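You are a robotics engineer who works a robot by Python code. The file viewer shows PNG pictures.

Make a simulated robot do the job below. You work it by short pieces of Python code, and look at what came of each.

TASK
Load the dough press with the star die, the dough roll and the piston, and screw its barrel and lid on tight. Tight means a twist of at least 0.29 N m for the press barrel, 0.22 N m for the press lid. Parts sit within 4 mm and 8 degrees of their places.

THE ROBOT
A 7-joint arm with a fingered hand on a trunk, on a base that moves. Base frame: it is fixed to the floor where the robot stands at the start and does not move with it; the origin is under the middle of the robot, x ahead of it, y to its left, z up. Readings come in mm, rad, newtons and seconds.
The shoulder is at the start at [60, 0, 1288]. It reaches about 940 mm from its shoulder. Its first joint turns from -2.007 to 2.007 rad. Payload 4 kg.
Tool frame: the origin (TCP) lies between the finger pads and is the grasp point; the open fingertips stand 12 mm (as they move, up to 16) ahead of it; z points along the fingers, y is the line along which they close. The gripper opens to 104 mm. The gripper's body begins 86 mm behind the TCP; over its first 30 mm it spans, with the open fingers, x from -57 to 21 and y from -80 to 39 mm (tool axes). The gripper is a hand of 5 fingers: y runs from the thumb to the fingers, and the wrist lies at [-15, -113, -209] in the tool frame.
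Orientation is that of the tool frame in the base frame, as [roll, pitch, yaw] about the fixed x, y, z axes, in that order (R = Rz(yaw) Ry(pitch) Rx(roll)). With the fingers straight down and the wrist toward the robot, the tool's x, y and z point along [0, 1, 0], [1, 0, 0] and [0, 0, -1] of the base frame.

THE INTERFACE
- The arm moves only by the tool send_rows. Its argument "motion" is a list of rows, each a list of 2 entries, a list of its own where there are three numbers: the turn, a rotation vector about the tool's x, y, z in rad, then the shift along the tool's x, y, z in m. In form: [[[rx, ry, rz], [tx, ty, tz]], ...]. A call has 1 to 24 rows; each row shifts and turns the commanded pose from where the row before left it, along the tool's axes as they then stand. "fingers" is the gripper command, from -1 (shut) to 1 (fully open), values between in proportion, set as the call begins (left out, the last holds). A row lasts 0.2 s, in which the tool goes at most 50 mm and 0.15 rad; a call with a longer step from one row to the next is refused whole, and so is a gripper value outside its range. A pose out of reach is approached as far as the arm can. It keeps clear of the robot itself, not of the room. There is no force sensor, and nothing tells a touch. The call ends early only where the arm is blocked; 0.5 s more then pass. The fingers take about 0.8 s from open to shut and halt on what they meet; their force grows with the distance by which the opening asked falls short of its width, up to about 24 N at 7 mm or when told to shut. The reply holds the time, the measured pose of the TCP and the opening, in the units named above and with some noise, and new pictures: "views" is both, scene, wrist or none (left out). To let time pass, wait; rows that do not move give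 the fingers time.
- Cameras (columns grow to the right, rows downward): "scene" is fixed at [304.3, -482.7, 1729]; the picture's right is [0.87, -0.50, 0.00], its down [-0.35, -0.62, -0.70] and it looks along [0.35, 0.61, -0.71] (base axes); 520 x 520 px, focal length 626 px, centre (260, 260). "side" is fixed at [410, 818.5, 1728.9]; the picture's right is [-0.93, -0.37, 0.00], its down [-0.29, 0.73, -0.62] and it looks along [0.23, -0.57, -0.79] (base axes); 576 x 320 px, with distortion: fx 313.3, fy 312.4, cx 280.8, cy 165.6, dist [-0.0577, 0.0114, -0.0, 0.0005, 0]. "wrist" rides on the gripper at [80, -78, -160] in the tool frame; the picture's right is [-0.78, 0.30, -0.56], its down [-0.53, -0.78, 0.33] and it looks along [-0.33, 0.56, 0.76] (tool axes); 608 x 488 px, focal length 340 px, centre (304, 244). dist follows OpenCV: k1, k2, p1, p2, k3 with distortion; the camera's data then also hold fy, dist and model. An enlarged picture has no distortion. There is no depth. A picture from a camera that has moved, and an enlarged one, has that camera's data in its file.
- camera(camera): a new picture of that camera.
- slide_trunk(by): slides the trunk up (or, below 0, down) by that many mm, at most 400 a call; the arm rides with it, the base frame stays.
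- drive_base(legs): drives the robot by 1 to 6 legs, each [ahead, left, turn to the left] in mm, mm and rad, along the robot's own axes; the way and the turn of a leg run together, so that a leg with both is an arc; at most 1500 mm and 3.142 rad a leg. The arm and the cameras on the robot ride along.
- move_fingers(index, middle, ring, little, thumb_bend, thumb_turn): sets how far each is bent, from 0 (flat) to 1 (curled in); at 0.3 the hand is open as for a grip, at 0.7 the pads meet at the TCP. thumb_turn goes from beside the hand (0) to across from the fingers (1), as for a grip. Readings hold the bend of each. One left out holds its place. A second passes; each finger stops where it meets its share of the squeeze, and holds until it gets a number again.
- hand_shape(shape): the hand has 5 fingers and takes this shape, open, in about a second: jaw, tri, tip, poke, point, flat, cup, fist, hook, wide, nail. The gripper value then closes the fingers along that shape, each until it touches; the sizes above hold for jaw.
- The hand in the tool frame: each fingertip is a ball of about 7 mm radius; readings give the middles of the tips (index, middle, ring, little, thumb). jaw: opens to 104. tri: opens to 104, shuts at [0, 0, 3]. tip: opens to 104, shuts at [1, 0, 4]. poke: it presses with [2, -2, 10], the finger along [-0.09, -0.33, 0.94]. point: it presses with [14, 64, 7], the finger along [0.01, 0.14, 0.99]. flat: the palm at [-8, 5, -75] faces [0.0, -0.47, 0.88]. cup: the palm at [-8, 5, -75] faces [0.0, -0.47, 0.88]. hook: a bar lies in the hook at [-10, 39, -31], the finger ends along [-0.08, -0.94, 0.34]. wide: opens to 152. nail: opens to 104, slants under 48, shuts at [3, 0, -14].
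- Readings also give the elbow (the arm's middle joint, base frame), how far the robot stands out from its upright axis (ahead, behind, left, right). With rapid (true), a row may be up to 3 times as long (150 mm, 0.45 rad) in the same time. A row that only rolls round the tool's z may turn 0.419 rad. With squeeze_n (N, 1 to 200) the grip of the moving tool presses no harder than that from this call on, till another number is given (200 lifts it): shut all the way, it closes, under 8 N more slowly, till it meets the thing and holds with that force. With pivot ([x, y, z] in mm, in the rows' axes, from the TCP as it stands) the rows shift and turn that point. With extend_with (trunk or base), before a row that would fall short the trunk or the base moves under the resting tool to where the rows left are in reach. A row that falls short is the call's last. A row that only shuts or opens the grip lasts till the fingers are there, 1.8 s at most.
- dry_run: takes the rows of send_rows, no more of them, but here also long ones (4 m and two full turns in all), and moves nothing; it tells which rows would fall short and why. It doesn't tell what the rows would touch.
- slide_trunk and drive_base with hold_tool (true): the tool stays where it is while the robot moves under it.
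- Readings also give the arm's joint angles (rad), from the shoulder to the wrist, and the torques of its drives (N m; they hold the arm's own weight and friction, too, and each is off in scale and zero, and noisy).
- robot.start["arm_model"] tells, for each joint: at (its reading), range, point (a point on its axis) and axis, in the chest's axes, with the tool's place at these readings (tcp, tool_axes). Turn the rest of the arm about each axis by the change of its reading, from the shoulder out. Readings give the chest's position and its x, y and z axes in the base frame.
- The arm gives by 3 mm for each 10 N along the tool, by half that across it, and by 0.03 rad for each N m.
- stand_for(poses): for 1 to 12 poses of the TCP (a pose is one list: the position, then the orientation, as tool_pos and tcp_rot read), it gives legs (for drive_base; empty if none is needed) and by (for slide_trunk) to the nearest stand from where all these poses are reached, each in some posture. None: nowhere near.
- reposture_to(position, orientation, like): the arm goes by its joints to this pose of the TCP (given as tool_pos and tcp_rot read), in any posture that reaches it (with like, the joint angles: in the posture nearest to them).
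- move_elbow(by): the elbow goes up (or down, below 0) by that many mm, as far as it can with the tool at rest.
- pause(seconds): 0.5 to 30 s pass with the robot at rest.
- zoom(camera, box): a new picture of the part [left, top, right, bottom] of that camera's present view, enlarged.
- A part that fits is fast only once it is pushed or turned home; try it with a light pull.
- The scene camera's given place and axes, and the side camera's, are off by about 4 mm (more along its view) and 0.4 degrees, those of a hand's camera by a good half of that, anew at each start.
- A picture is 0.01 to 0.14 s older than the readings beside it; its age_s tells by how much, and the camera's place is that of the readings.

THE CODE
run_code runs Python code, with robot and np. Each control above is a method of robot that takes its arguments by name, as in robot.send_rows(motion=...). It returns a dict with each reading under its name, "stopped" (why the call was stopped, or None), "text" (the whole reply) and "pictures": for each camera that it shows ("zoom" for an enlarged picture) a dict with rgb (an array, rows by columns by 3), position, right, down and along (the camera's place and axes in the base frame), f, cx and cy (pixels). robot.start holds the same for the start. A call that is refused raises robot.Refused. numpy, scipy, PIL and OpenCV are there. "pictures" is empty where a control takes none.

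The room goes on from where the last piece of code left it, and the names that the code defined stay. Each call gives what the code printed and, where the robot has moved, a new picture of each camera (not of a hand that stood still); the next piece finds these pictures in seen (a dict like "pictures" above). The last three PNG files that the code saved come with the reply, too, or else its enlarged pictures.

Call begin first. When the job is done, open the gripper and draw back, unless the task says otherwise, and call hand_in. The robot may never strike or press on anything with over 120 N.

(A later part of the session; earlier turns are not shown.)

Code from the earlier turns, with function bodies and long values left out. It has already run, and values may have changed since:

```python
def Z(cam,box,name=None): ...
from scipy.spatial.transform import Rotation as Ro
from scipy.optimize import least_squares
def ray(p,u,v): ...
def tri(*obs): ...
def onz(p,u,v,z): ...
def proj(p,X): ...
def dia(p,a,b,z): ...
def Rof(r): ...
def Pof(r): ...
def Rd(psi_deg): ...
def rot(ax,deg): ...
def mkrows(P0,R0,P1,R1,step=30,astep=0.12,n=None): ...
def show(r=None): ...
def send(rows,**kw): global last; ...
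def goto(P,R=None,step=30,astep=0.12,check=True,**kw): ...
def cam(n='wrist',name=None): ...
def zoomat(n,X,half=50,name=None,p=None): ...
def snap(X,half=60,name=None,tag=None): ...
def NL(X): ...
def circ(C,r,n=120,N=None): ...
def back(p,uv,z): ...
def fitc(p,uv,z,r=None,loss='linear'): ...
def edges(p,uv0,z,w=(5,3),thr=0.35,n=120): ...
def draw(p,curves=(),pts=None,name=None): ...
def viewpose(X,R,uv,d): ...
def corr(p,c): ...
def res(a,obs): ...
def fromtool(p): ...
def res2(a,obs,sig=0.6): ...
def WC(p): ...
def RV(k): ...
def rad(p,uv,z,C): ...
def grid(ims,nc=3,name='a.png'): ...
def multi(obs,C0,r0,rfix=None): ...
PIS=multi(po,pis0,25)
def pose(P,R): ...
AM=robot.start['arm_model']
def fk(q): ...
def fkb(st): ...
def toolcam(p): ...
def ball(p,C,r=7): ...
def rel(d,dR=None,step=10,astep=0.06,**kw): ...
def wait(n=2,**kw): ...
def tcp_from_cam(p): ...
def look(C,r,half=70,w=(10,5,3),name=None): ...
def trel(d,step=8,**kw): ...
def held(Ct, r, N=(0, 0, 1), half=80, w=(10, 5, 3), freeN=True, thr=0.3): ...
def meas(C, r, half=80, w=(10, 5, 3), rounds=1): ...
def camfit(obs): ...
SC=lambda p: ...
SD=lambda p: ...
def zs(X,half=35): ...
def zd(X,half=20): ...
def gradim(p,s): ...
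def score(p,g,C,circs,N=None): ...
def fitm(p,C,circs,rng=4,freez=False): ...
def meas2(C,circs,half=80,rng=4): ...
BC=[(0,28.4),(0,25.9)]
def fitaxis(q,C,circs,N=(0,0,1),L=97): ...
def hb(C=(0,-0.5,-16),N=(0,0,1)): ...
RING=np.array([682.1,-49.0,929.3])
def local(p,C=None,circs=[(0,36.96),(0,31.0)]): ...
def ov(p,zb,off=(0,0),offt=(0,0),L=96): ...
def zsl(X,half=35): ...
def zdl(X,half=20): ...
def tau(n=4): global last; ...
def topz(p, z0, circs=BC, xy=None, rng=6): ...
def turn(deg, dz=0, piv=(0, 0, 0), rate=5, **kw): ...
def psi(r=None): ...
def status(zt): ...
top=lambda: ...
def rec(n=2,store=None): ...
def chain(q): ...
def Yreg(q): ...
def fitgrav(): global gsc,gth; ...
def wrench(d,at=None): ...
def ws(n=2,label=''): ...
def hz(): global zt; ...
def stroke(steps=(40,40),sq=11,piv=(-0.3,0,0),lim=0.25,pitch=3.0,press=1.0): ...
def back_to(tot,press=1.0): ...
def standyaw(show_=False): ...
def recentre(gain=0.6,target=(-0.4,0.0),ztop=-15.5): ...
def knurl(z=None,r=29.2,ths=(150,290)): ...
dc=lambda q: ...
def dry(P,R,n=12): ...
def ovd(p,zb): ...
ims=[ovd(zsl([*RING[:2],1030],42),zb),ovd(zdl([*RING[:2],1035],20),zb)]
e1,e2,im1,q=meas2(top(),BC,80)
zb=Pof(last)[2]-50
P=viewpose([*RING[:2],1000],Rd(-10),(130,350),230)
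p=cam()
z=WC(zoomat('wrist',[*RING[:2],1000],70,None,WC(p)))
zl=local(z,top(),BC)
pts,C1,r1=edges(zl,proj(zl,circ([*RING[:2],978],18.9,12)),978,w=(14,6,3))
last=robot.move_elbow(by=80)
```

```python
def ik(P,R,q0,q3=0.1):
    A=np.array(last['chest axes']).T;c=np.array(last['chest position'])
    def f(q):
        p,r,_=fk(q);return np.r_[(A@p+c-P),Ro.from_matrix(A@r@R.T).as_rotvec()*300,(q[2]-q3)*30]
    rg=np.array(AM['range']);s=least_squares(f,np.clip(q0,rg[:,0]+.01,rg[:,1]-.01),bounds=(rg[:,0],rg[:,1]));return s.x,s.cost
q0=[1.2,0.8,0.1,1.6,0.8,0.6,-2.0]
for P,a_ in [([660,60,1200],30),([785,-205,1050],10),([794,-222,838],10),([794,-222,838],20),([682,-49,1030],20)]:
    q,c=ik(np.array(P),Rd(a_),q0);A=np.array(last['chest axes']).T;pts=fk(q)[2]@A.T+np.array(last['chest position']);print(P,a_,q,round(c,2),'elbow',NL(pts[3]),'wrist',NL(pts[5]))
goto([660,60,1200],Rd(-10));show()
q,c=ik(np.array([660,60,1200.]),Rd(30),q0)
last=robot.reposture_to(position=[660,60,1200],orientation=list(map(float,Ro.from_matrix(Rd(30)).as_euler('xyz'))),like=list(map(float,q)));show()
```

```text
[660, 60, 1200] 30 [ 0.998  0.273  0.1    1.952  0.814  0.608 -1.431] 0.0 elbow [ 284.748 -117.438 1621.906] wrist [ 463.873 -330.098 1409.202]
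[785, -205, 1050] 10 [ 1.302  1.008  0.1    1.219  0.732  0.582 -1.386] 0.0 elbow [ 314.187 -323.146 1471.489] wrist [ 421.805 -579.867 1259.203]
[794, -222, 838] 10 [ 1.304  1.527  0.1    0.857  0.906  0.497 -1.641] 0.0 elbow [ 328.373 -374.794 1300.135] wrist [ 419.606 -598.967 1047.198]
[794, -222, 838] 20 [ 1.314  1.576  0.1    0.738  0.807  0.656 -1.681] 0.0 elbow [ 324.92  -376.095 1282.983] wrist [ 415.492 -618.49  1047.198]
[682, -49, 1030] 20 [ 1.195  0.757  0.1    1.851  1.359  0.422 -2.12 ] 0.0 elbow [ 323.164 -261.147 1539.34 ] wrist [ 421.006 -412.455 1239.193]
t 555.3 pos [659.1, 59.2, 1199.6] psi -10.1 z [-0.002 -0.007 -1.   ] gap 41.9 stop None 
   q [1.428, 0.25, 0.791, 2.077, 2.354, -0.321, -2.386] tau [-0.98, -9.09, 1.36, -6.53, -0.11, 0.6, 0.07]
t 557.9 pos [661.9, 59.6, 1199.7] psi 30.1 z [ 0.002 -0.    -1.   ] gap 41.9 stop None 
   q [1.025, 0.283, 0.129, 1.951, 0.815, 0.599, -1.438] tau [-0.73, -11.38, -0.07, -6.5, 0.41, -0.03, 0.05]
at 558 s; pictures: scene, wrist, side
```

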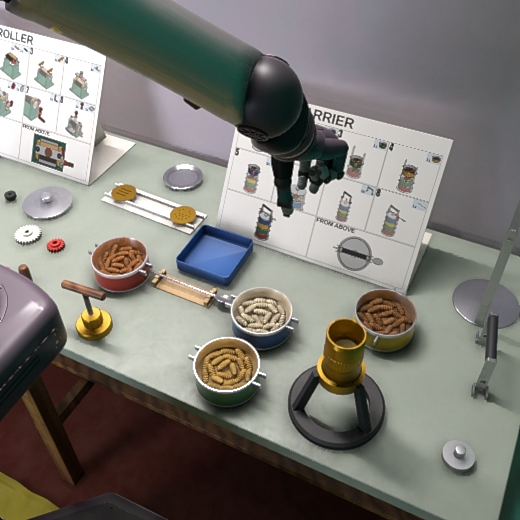

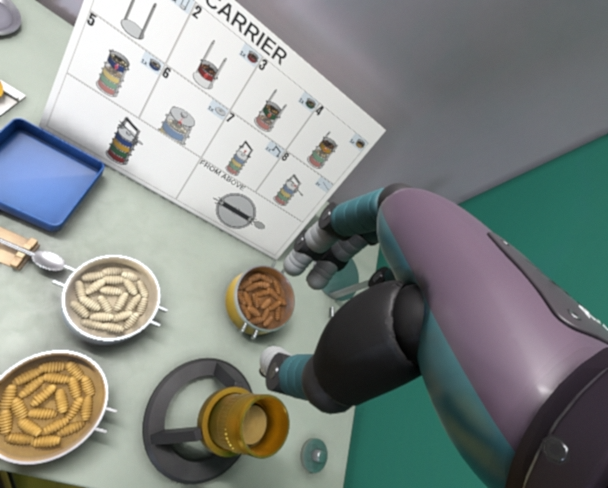

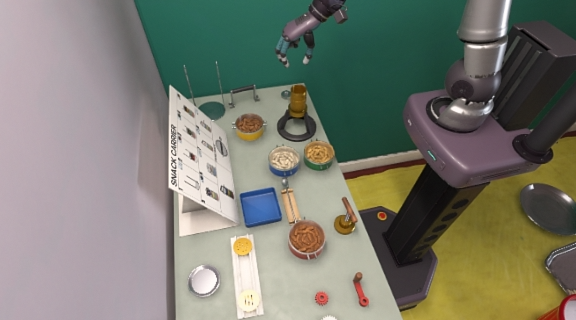

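```python
goto([785,-205,1110],Rd(12),fingers=-0.3);show()
goto([792,-220,980],Rd(12),step=25);show();print(NL(np.array(last['elbow'])))
goto([794,-222,890],Rd(12),step=20);wait(1);show();w=ws(1)
e1,e2,im1=meas(PIS[:3],24.5,65,w=(10,5,3))
grid([im1,zd([760,-200,920],50)],2)
```

```text
t 561.2 pos [780.5, -204.7, 1108.7] psi 11.9 z [ 0.001  0.    -1.   ] gap 36.9 stop None 
   q [1.222, 0.908, -0.056, 1.218, 0.826, 0.728, -1.398] tau [-0.51, -21.6, -0.15, -6.31, 0.49, -0.08, 0.04]
t 563.1 pos [793.6, -219.1, 980.1] psi 12.0 z [-0.001  0.002 -1.   ] gap 36.9 stop None 
   q [1.276, 1.196, 0.031, 1.075, 0.866, 0.606, -1.532] tau [-0.01, -22.46, 0.84, -5.65, 0.55, -0.05, -0.01]
[ 327.936 -350.5   1413.1  ]
t 564.9 pos [793.3, -224.0, 890.7] psi 12.0 z [ 0.     0.002 -1.   ] gap 36.9 stop None 
   q [1.297, 1.403, 0.065, 0.941, 0.906, 0.553, -1.628] tau [-0.45, -23.52, 0.86, -5.3, 0.45, 0.05, 0.0]
 psi 12.0 F [-0.4  0.2  0.4] M [-0.04 -0.01 -0.04] gap 36.9
n 87 world [ 793.297 -219.406  824.9  ] r 24.75 | tool(z known) [ 3.667  2.792 65.247] tool(size) [ 4.418  2.015 63.007] | tcp [ 791.42  -223.809  890.134] [793.3, -224.0, 890.7] tilt [-0.001  0.004 -1.   ]
at 565 s; pictures: scene, wrist, side, a.png
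```

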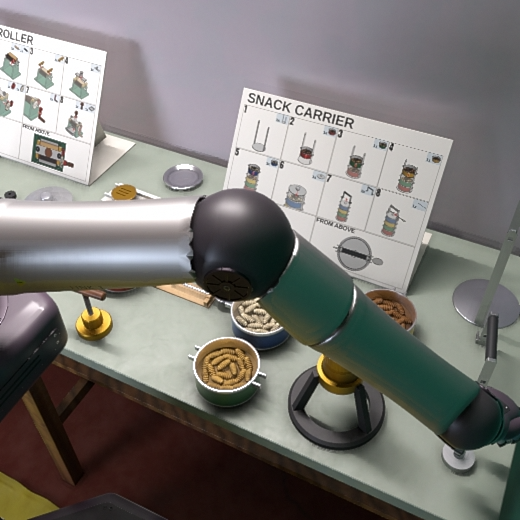

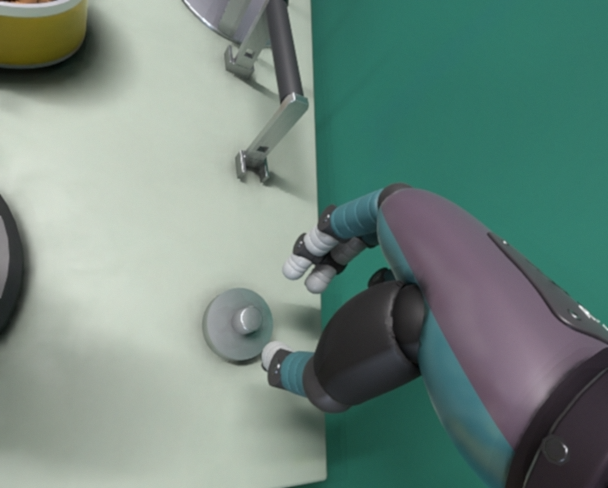

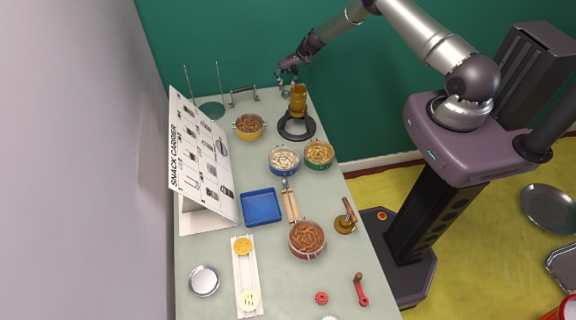

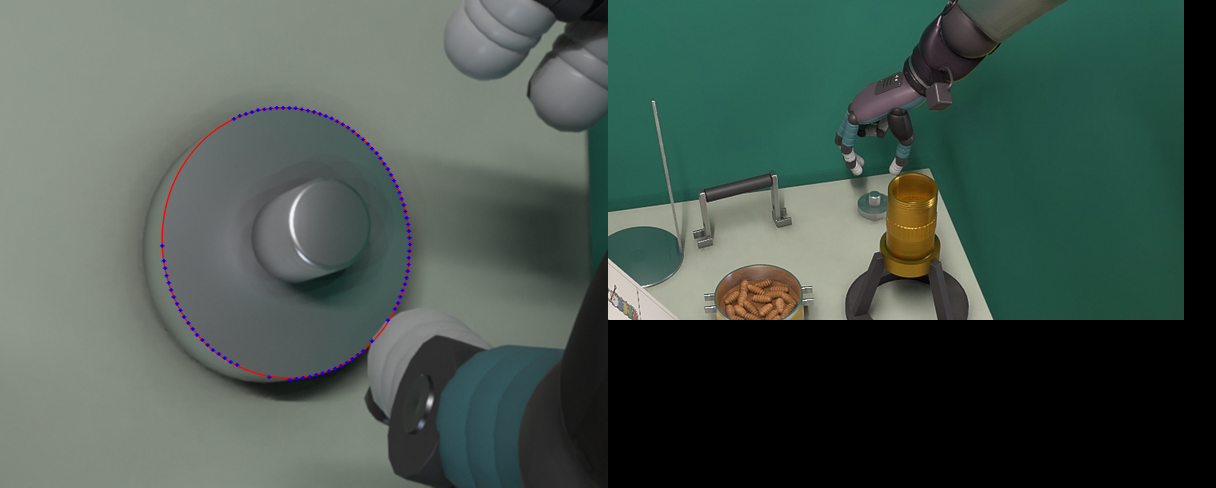

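```python
trel([4.0,1.0,34],step=10);wait(1)
p=cam();z=zoomat('wrist',PIS[:3],65,None,WC(p));q=WC(z);P,R=tcp_from_cam(z)
pts,C1,r1=edges(q,proj(q,circ(PIS[:3],24.6,12)),825,w=(12,5,3));print(len(pts),C1,r1,R.T@(C1-P),P,last['tool_pos'])
g=gradim(q,0.8)
best=max((score(q,g,[C1[0],C1[1],zz],[(0,rr)]),zz,rr) for zz in np.arange(835,848,0.25) for rr in np.arange(6.5,8.6,0.25));print('knob',best)
best2=max((score(q,g,[C1[0],C1[1],zz],[(0,r1)]),zz) for zz in np.arange(812,822,0.25));print('bottom',best2)
grid([draw(q,[circ(C1,r1),circ([C1[0],C1[1],best[1]],best[2]),circ([C1[0],C1[1],best2[1]],r1)]),q],2)
```

```text
81 [ 794.24  -219.756  825.   ] 24.809299204491456 [ 0.3    2.279 30.743] [ 792.157 -220.621  855.746] [792.9, -221.3, 856.1]
knob (np.float64(6.221187734154238), np.float64(841.25), np.float64(8.0))
bottom (np.float64(3.5819603508912343), np.float64(814.25))
at 567 s; pictures: scene, wrist, side, a.png
```

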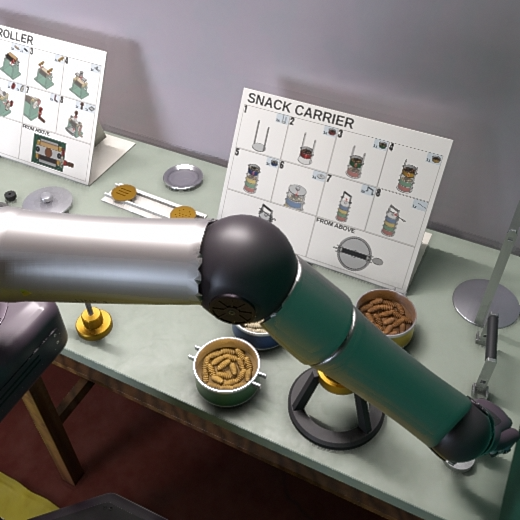

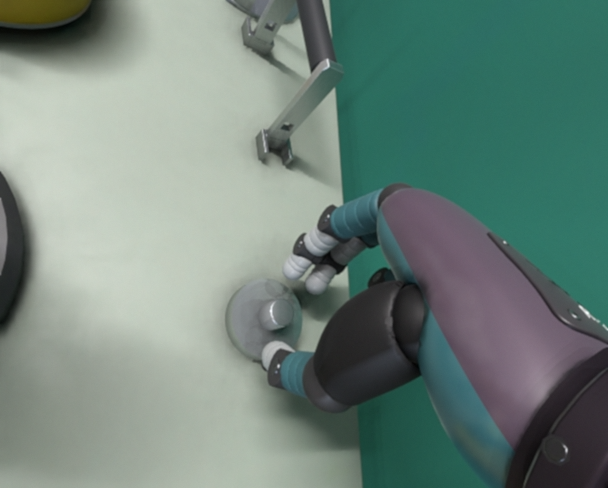

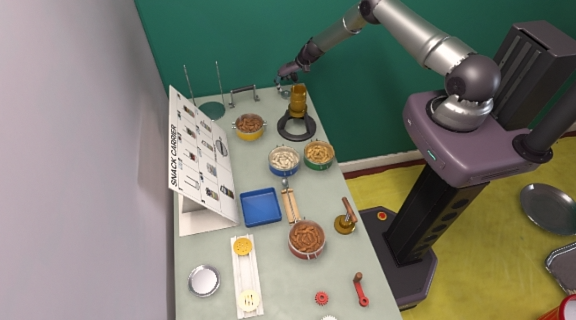

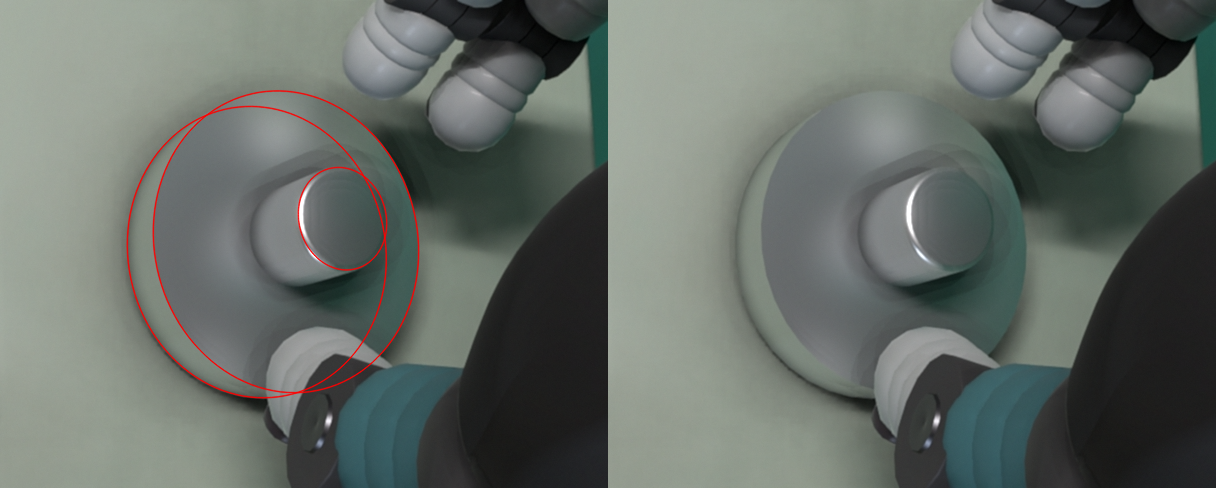

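```python
trel([0.6,0.5,14.7],step=5);wait(1);w=ws(1)
wait(4,fingers=-1,squeeze_n=7);wait(1);show();print(last['fingertips'])
h,im0,q=held(np.array([0,1.5,14.8]),24.6,half=65,w=(10,5,3))
rel([0,0,25],step=5);wait(1);print(last['fingertips'])
h,im1,q=held(h[:3],24.6,half=65,w=(6,3))
grid([im0,im1,zd(Pof(last),15)],3)
```

```text
psi 12.0 F [-0.5  0.3  0.3] M [-0.06 -0.   -0.05] gap 36.9
t 570.6 pos [793.3, -218.8, 842.1] psi 11.9 z [ 0.     0.001 -1.   ] gap 30.3 stop None 
   q [1.3, 1.522, 0.093, 0.855, 0.908, 0.524, -1.662] tau [-0.61, -23.57, 1.09, -5.1, 0.4, 0.19, 0.03]
[[9.1, 20.0, 3.7], [-9.0, 22.6, 3.4], [-24.5, -7.1, -62.6], [-35.8, -7.1, -67.8], [0.1, -23.8, 2.5]]
held n 75 C [-0.399 -0.763 14.651] tilt deg [-0.098  0.285] rms 0.020
[[8.9, 2.1, 4.3], [-9.0, 3.9, 3.1], [-25.1, -7.2, -57.6], [-36.3, -7.8, -64.7], [0.8, -3.9, 2.2]]
held n 19 C [-1.814  0.261 17.237] tilt deg [ 0.488 -0.258] rms 0.058
at 574 s; pictures: scene, wrist, side, a.png
```

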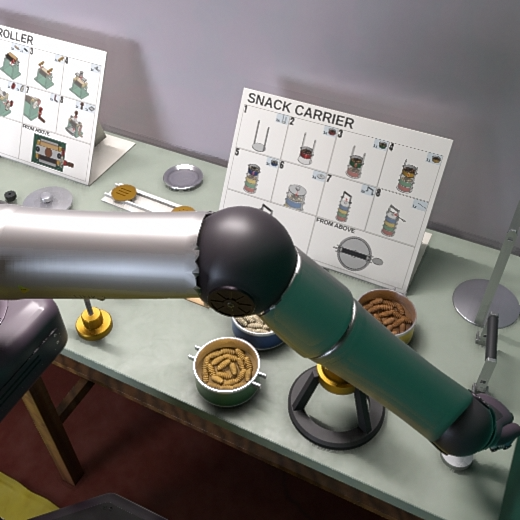

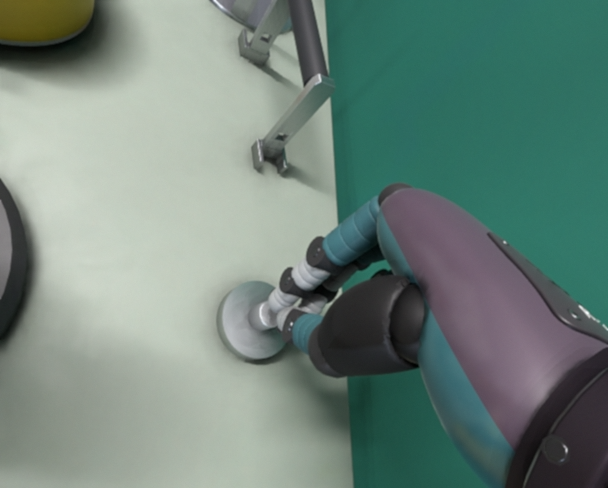

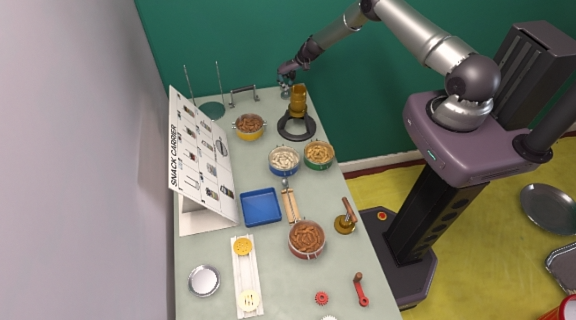

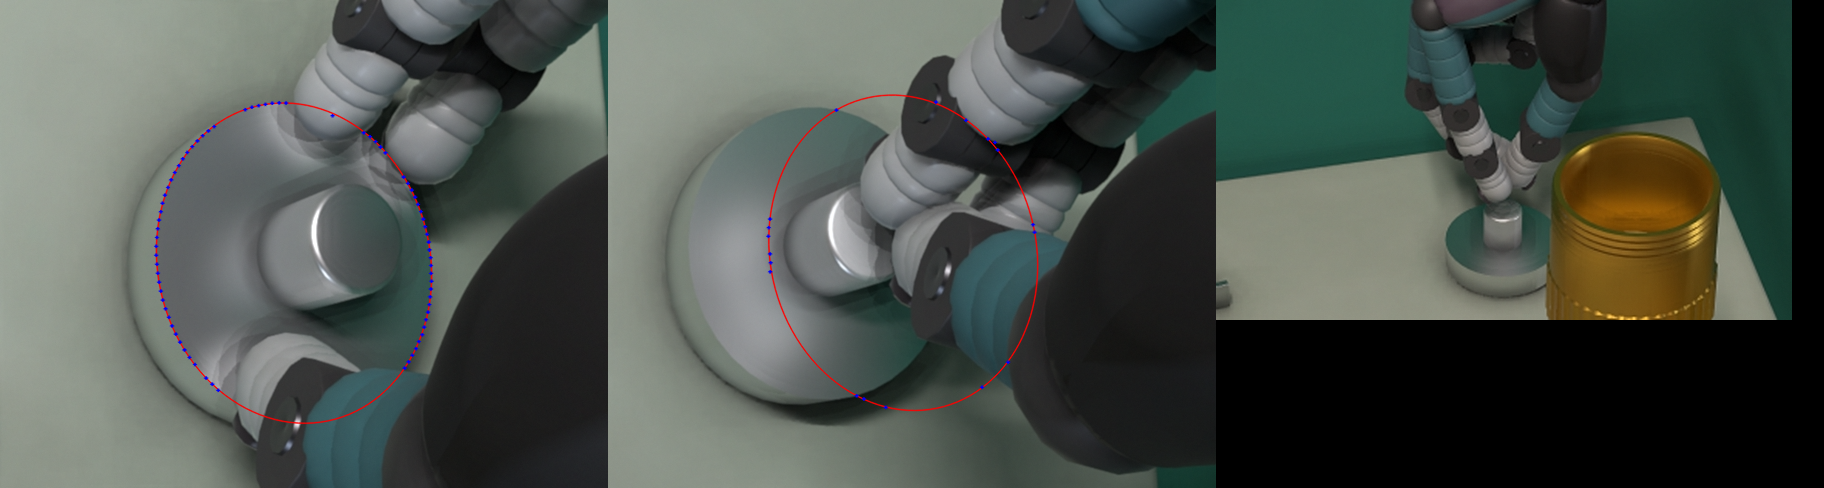

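```python
wait(3,fingers=-0.4,squeeze_n=200);wait(1)
def pist():
    p=cam();z=zoomat('wrist',[794,-220,826],65,None,WC(p));q=WC(z);P,R=tcp_from_cam(z)
    C1,C2,s_=fitm(q,[794,-220,826.5],[(0,24.6),(16.3,8)],4);print(C1,C2,R.T@(C1-P),R.T@(C2-P));return R.T@((C1+C2)/2-P),draw(q,[circ(C2,24.6),circ(C2+[0,0,16.3],8)])
e,im0=pist()
trel([e[0],e[1]-1.0,e[2]-14.8],step=5);wait(1);e,im1=pist();w=ws(1)
grid([im0,im1],2)
```

```text
[ 794.19  -216.073  826.5  ] [ 794.372 -216.162  826.121] [ 2.786  1.789 39.783] [ 2.66   1.949 40.162]
[ 793.46  -217.013  826.5  ] [ 793.206 -216.859  826.983] [-1.186  1.522 15.916] [-0.983  1.306 15.432]
 psi 12.0 F [-0.9  0.3 -2.4] M [-0.21 -0.11 -0.14] gap 31.4
at 578 s; pictures: scene, wrist, side, a.png
```

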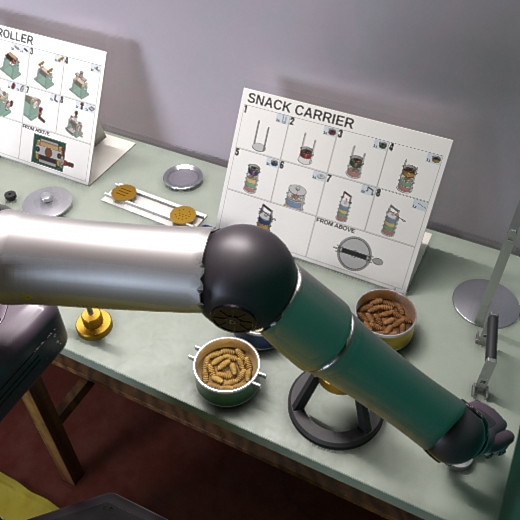

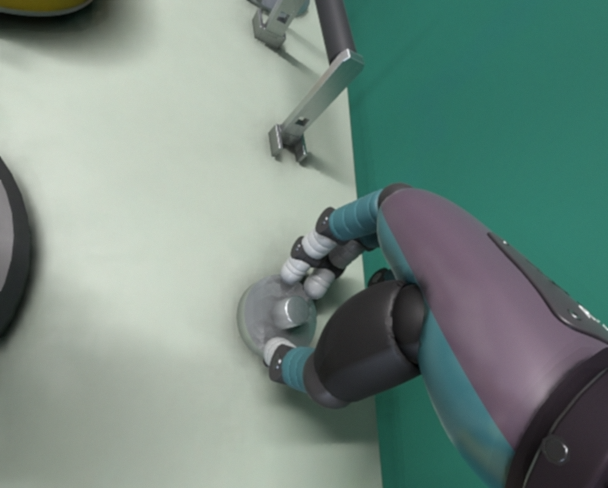

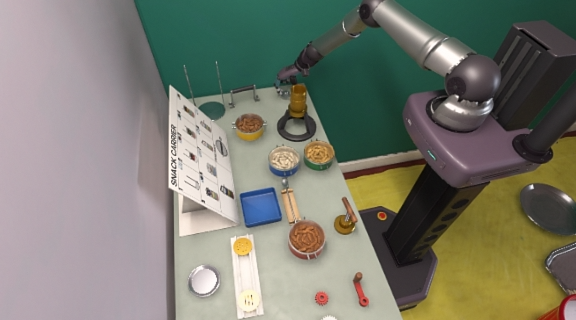

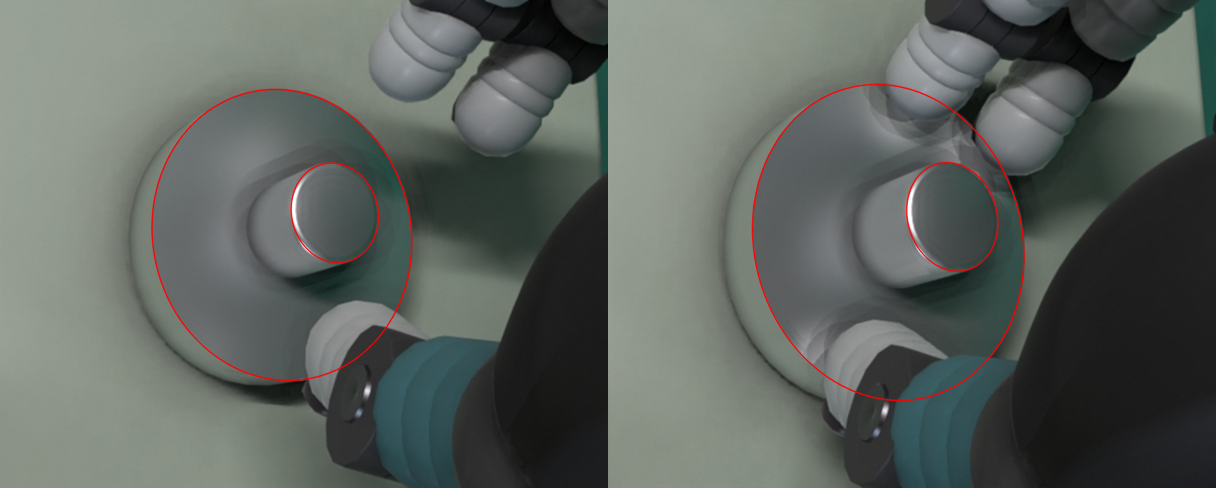

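```python
trel([-1.0,0.4,0.6]);w=ws(3)
wait(2,fingers=-0.58)
wait(3,fingers=-1,squeeze_n=8);g0=99
for i in range(8):
    print(last['finger_gap'],last['fingertips'][0],last['fingertips'][1],last['fingertips'][4])
    if abs(last['finger_gap']-g0)<0.6: break
    g0=last['finger_gap'];wait(3)
h,im0,q=held(np.array([0,1,15.]),24.6,half=65,w=(10,5,3))
rel([0,0,12],step=4);wait(1);print(last['finger_gap'],last['fingertips'])
h,im1,q=held(h[:3],24.6,half=65,w=(6,3))
grid([im0,im1,zd(Pof(last),15)],3)
```

```text
psi 12.0 F [ 1.  -0.6 -4.3] M [ 0.04  0.09 -0.  ] gap 31.8
27.4 [8.9, 23.9, 3.9] [-8.5, 19.1, 2.0] [-0.2, -20.8, 2.8]
27.4 [8.9, 23.9, 3.9] [-8.5, 19.1, 2.0] [-0.2, -20.8, 2.8]
held n 75 C [ 0.75   2.154 15.202] tilt deg [-0.169 -0.444] rms 0.032
6.2 [[8.9, 14.0, 3.7], [-8.1, 6.0, 3.3], [-25.0, -6.6, -59.3], [-35.8, -8.3, -64.6], [0.2, -10.3, 3.1]]
held n 11 C [ 0.587  1.918 15.271] tilt deg [-0.109 -0.319] rms 0.015
at 586 s; pictures: scene, wrist, side, a.png
```

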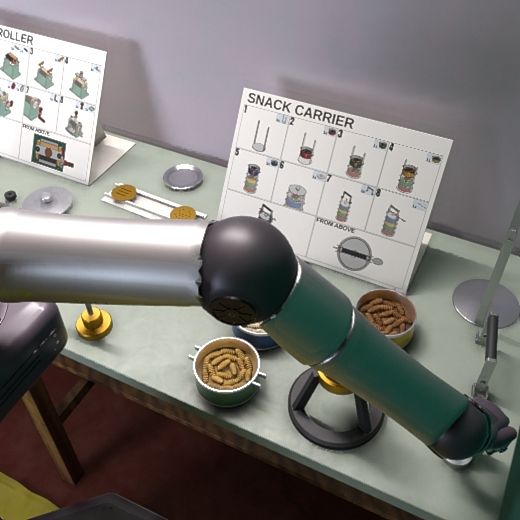

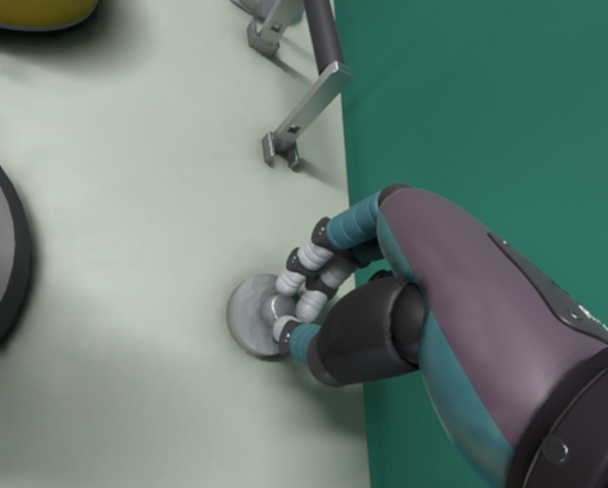

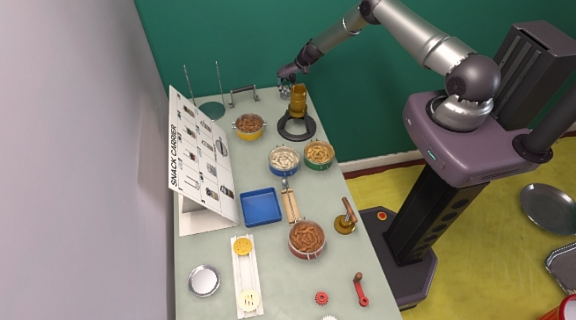

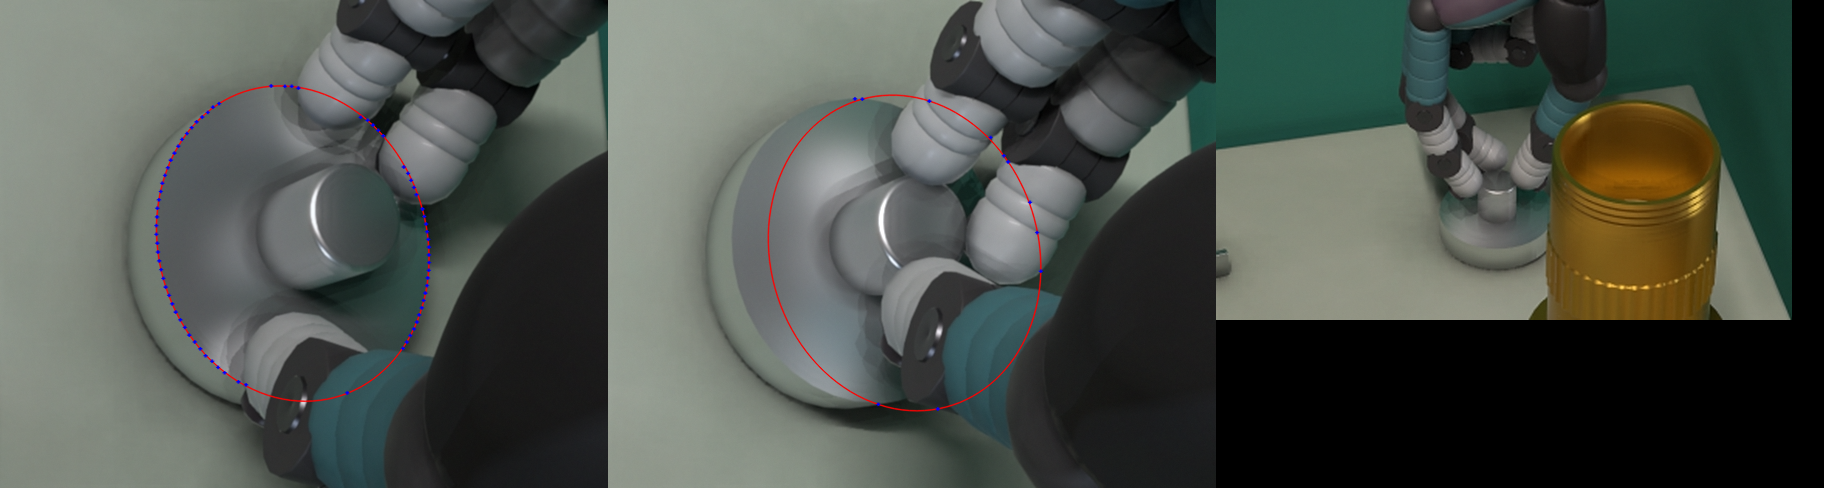

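```python
rel([0,0,3]);wait(3,fingers=-0.5,squeeze_n=200);wait(1);w=ws(3)
e,im0=pist()
trel([e[0],e[1]-1.2,e[2]-17.3],step=4);wait(1);e,im1=pist();w=ws(4);print(last['fingertips'])
grid([im0,im1,zd(Pof(last),10)],3)
```

```text
psi 12.0 F [ 0.3 -0.2 -0.2] M [0.05 0.05 0.03] gap 25.3
[ 793.144 -215.71   826.5  ] [ 784.823 -207.791  847.197] [ 0.967 -0.049 28.521] [10.482 -6.548  7.844]
[ 795.979 -214.671  826.5  ] [ 795.793 -214.551  826.91 ] [-2.825  7.761 28.287] [-2.669  7.604 27.878]
 psi 12.0 F [ 0.   0.  -0.2] M [ 0.   -0.05  0.01] gap 25.3
[[8.9, 19.5, 4.2], [-9.5, 19.9, 4.1], [-25.1, -7.3, -54.5], [-35.8, -8.3, -61.7], [0.0, -20.8, 3.1]]
at 593 s; pictures: scene, wrist, side, a.png
```

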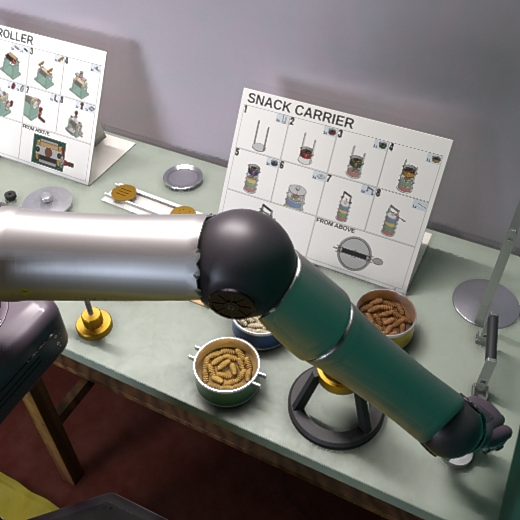

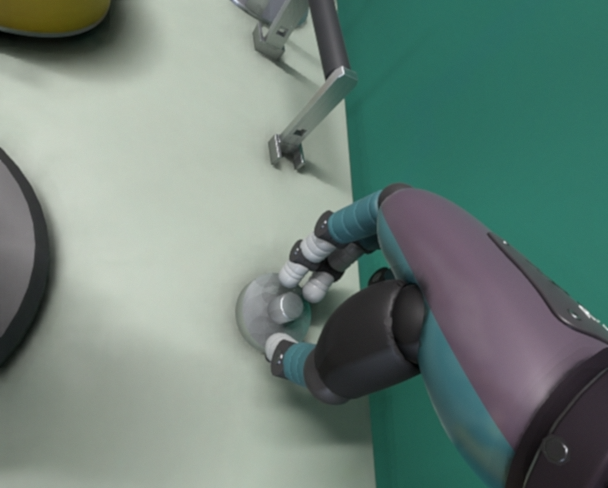

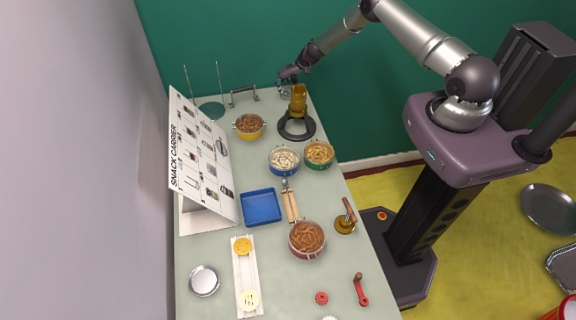

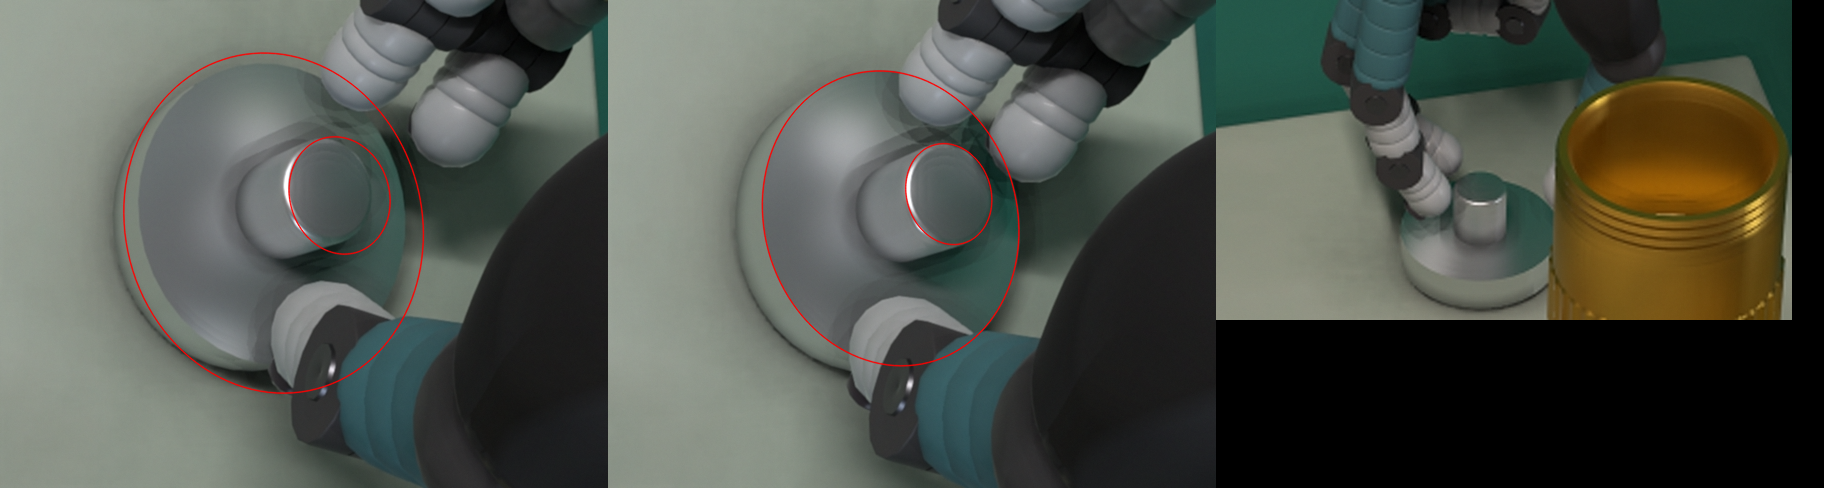

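```python
pc=np.array([795.5,-214.6,826.5])
def pist():
    p=cam();z=zoomat('wrist',pc,65,None,WC(p));q=WC(z);P,R=tcp_from_cam(z)
    C1,C2,s_=fitm(q,pc,[(0,24.6),(16.3,8)],5);print(C1,C2,R.T@(C1-P),R.T@(C2-P));assert np.linalg.norm(C1-C2)<4
    return R.T@((C1+C2)/2-P),draw(q,[circ(C2,24.6),circ(C2+[0,0,16.3],8)])
trel([-2.75,6.5,0]);trel([0,0,10.6],step=4);wait(1);e,im1=pist();w=ws(4)
grid([im1,zd(Pof(last),10)],2)
```

```text
[ 795.925 -213.39   826.5  ] [ 795.154 -212.891  828.088] [-0.121  2.224 18.65 ] [ 0.53   1.571 17.065]
 psi 12.0 F [-0.  -0.   0.1] M [ 0.01 -0.    0.02] gap 25.3
at 597 s; pictures: scene, wrist, side, a.png
```

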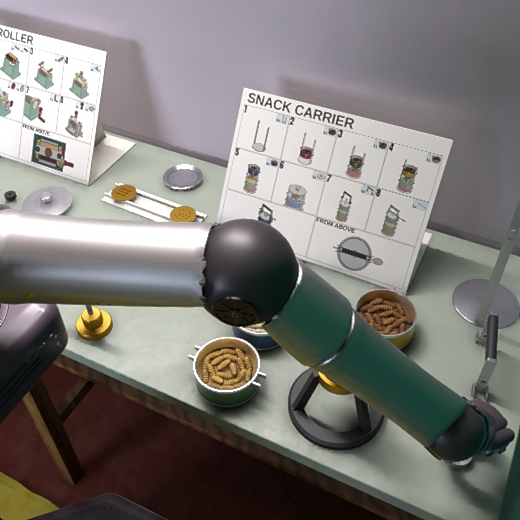

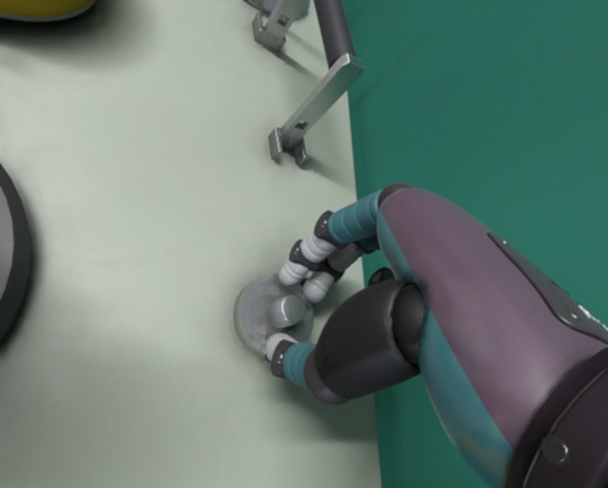

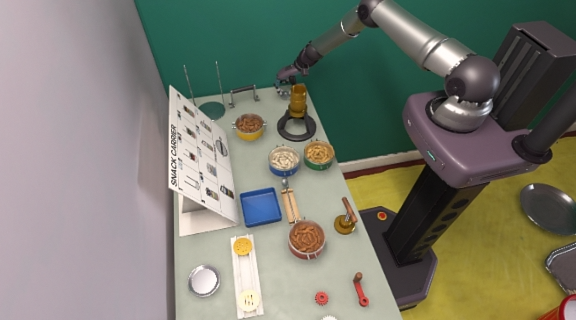

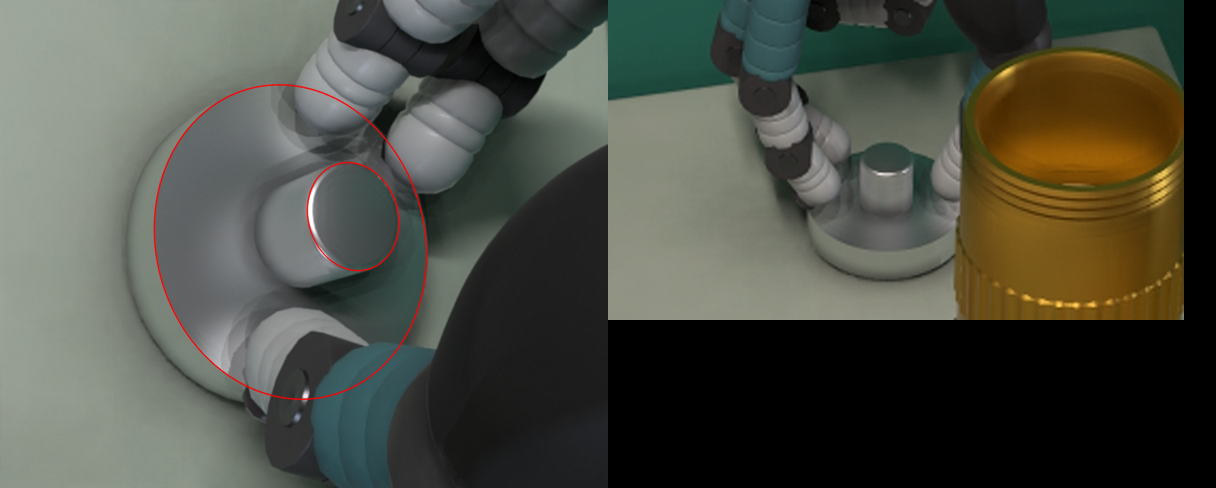

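```python
trel([0.2,0.6,0])
wait(3,fingers=-1,squeeze_n=7);g0=99
for i in range(8):
    print(last['finger_gap'],last['fingertips'][0],last['fingertips'][1],last['fingertips'][4])
    if abs(last['finger_gap']-g0)<0.6: break
    g0=last['finger_gap'];wait(3)
w=ws(3)
h,im0,q=held(np.array([0,1,17.5]),24.6,half=65,w=(10,5,3))
grid([im0,zd(Pof(last),10)],2)
```

```text
6.5 [10.0, 9.4, 4.1] [-9.1, 7.3, 2.0] [0.1, -13.4, 2.7]
6.6 [9.5, 10.4, 4.0] [-9.1, 7.3, 2.0] [0.1, -13.4, 2.7]
 psi 12.0 F [-0.1  0.1 -0.4] M [-0.02 -0.06 -0.02] gap 6.1
held n 63 C [ 0.653  1.281 16.796] tilt deg [-0.146 -0.147] rms 0.021
at 602 s; pictures: scene, wrist, side, a.png
```

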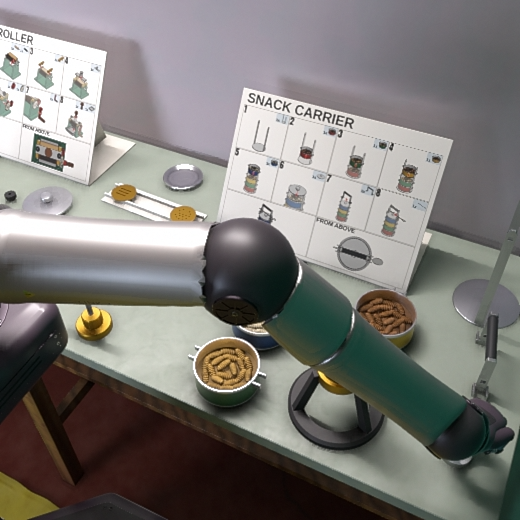

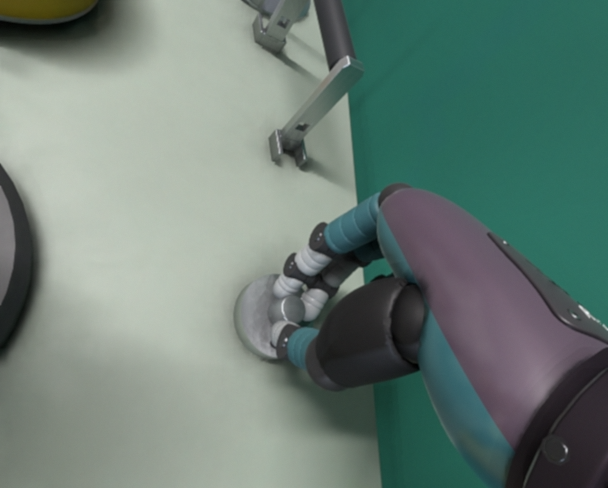

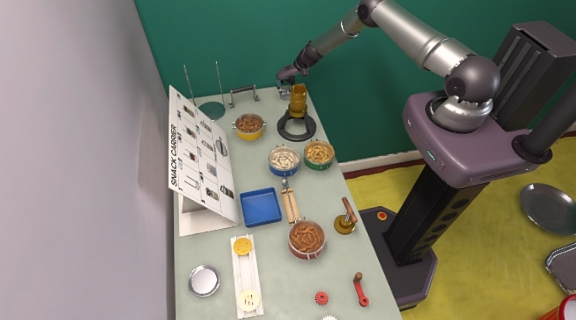

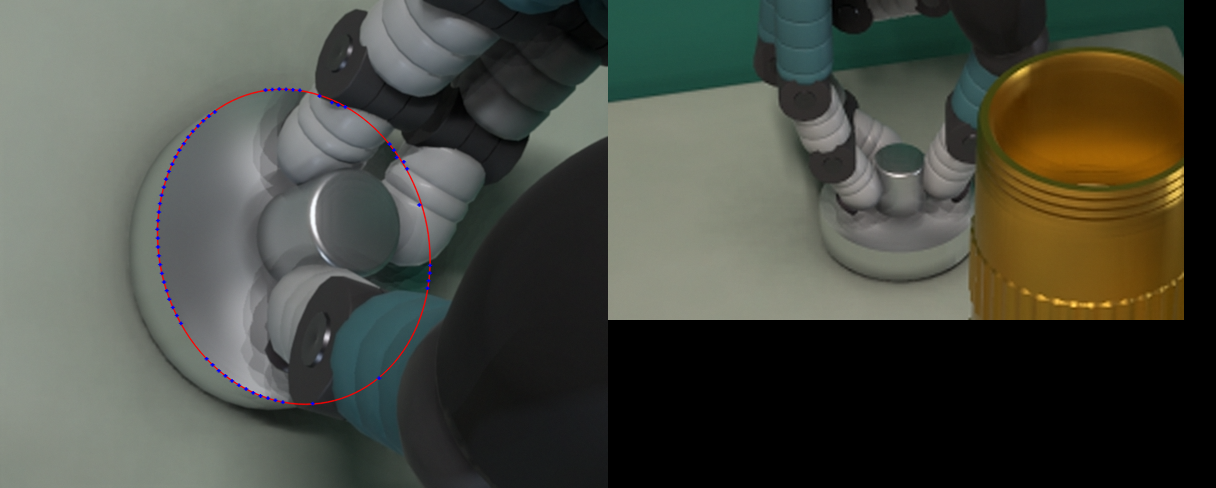

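```python
rel([0,0,15],step=4);wait(1);print(last['finger_gap'],last['fingertips'])
h,im1,q=held(h[:3],24.6,half=65,w=(6,3))
wait(6);h,im2,q=held(h[:3],24.6,half=65,w=(6,3))
grid([im1,im2,zd(Pof(last),10)],3)
```

```text
5.7 [[9.4, 10.6, 4.8], [-9.1, 8.3, 4.3], [-25.3, -4.4, -65.5], [-36.8, -4.8, -71.5], [0.1, -13.4, 2.7]]
held n 71 C [ 0.517  1.885 17.749] tilt deg [-0.005 -1.349] rms 0.026
held n 72 C [ 0.464  1.949 17.877] tilt deg [-0.041 -1.253] rms 0.032
at 605 s; pictures: scene, wrist, side, a.png
```

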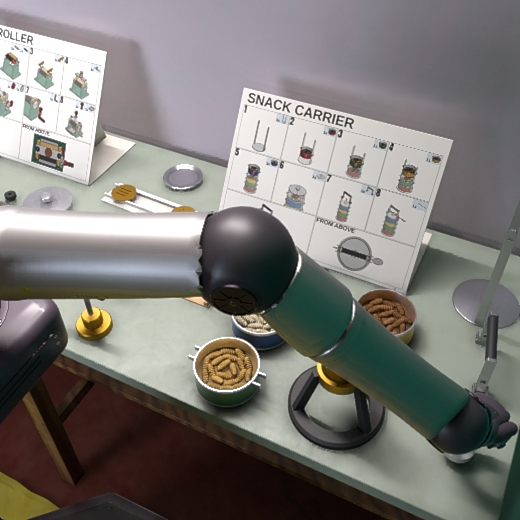

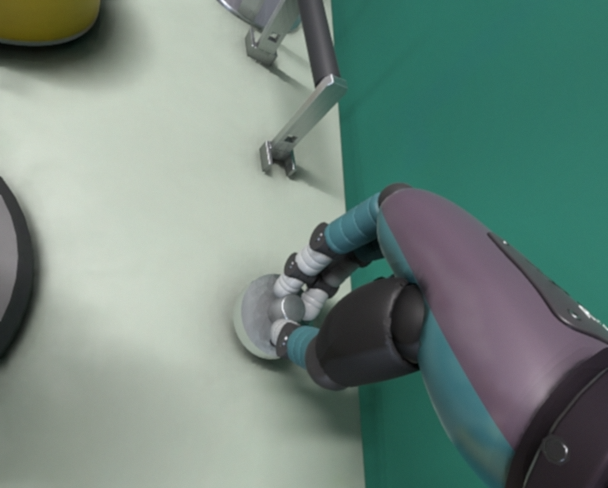

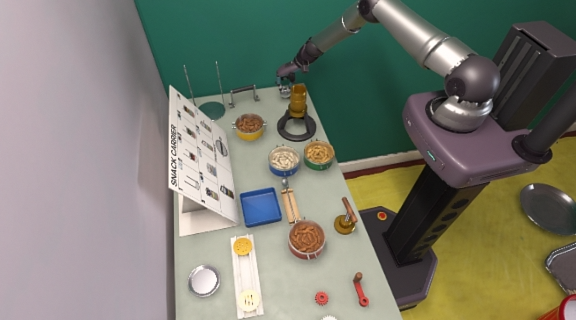

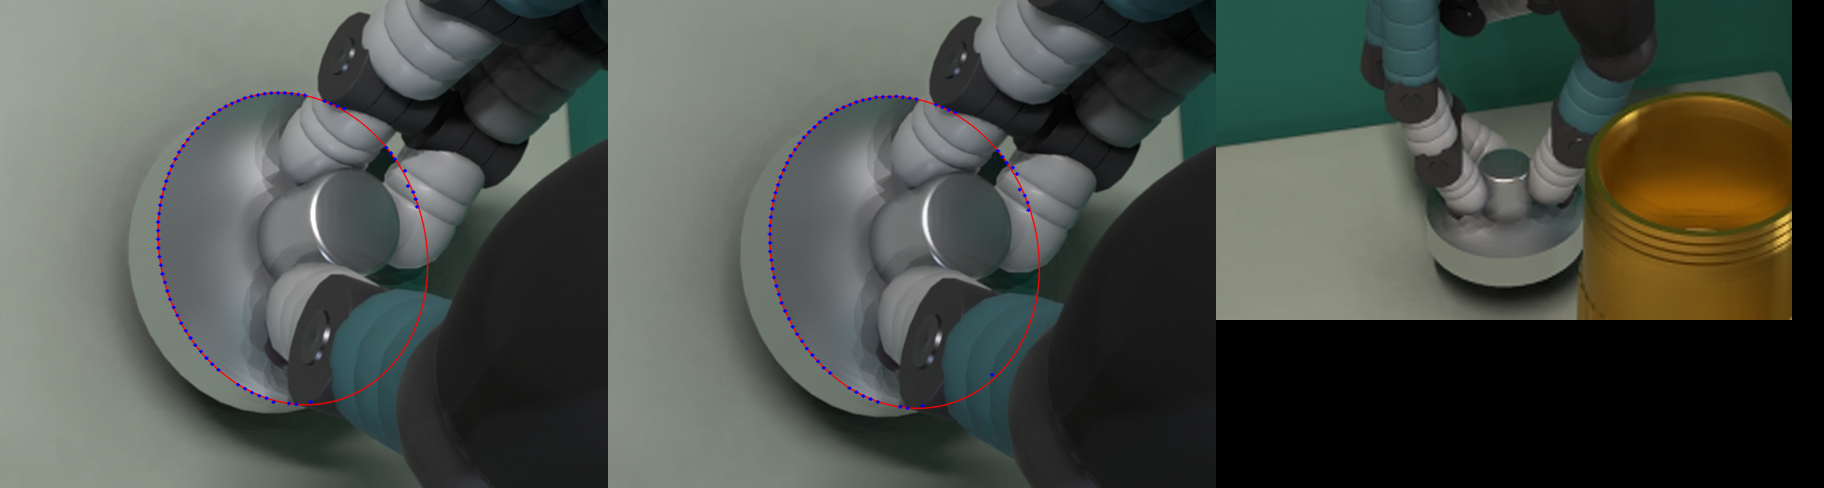

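```python
rel([0,0,235],step=25);show()
goto([681,-50,1085],Rd(40),step=20);rel([0,0,-33],step=8);wait(1);show()
def ovp(p,zb,off=(0,0)):
    c=RING[:2]+off
    return draw(p,[circ([*RING[:2],1013.5],28.4),circ([*c,zb],24.4),circ([*c,zb+10],24.4)])
e1,e2,im1,q=meas2(top(),BC,80)
h,im2,q2=held(h[:3],24.6,half=65,w=(6,3))
zb=Pof(last)[2]-25.5
grid([im1,im2,ovp(zsl([*RING[:2],1022],26),zb),ovp(zdl([*RING[:2],1025],12),zb)],2)
```

```text
t 607.6 pos [798.9, -212.1, 1094.2] psi 11.9 z [ 0.001  0.    -1.   ] gap 5.7 stop None 
   q [1.204, 0.981, -0.073, 1.126, 0.827, 0.744, -1.374] tau [-0.71, -22.87, -0.51, -7.05, 0.51, -0.02, 0.09]
t 612.3 pos [679.4, -50.4, 1052.9] psi 40.2 z [-0.007 -0.003 -1.   ] gap 6.3 stop None 
   q [1.292, 0.768, 0.183, 1.724, 0.878, 0.641, -1.977] tau [-0.49, -17.2, 1.27, -4.47, 0.51, 0.42, 0.04]
world [ 681.692  -49.346 1014.   ] [ 681.743  -49.354 1013.884] score 13.1 | tool(z known) [-1.258  4.968 39.385] tool(size) [-1.296  5.003 39.501] | tcp [ 677.368  -51.464 1053.424] [679.4, -50.4, 1052.9] tilt [-0.007 -0.003 -1.   ]
held n 78 C [ 0.369  1.68  17.191] tilt deg [ 0.732 -0.43 ] rms 0.028
at 612 s; pictures: scene, wrist, side, a.png
```

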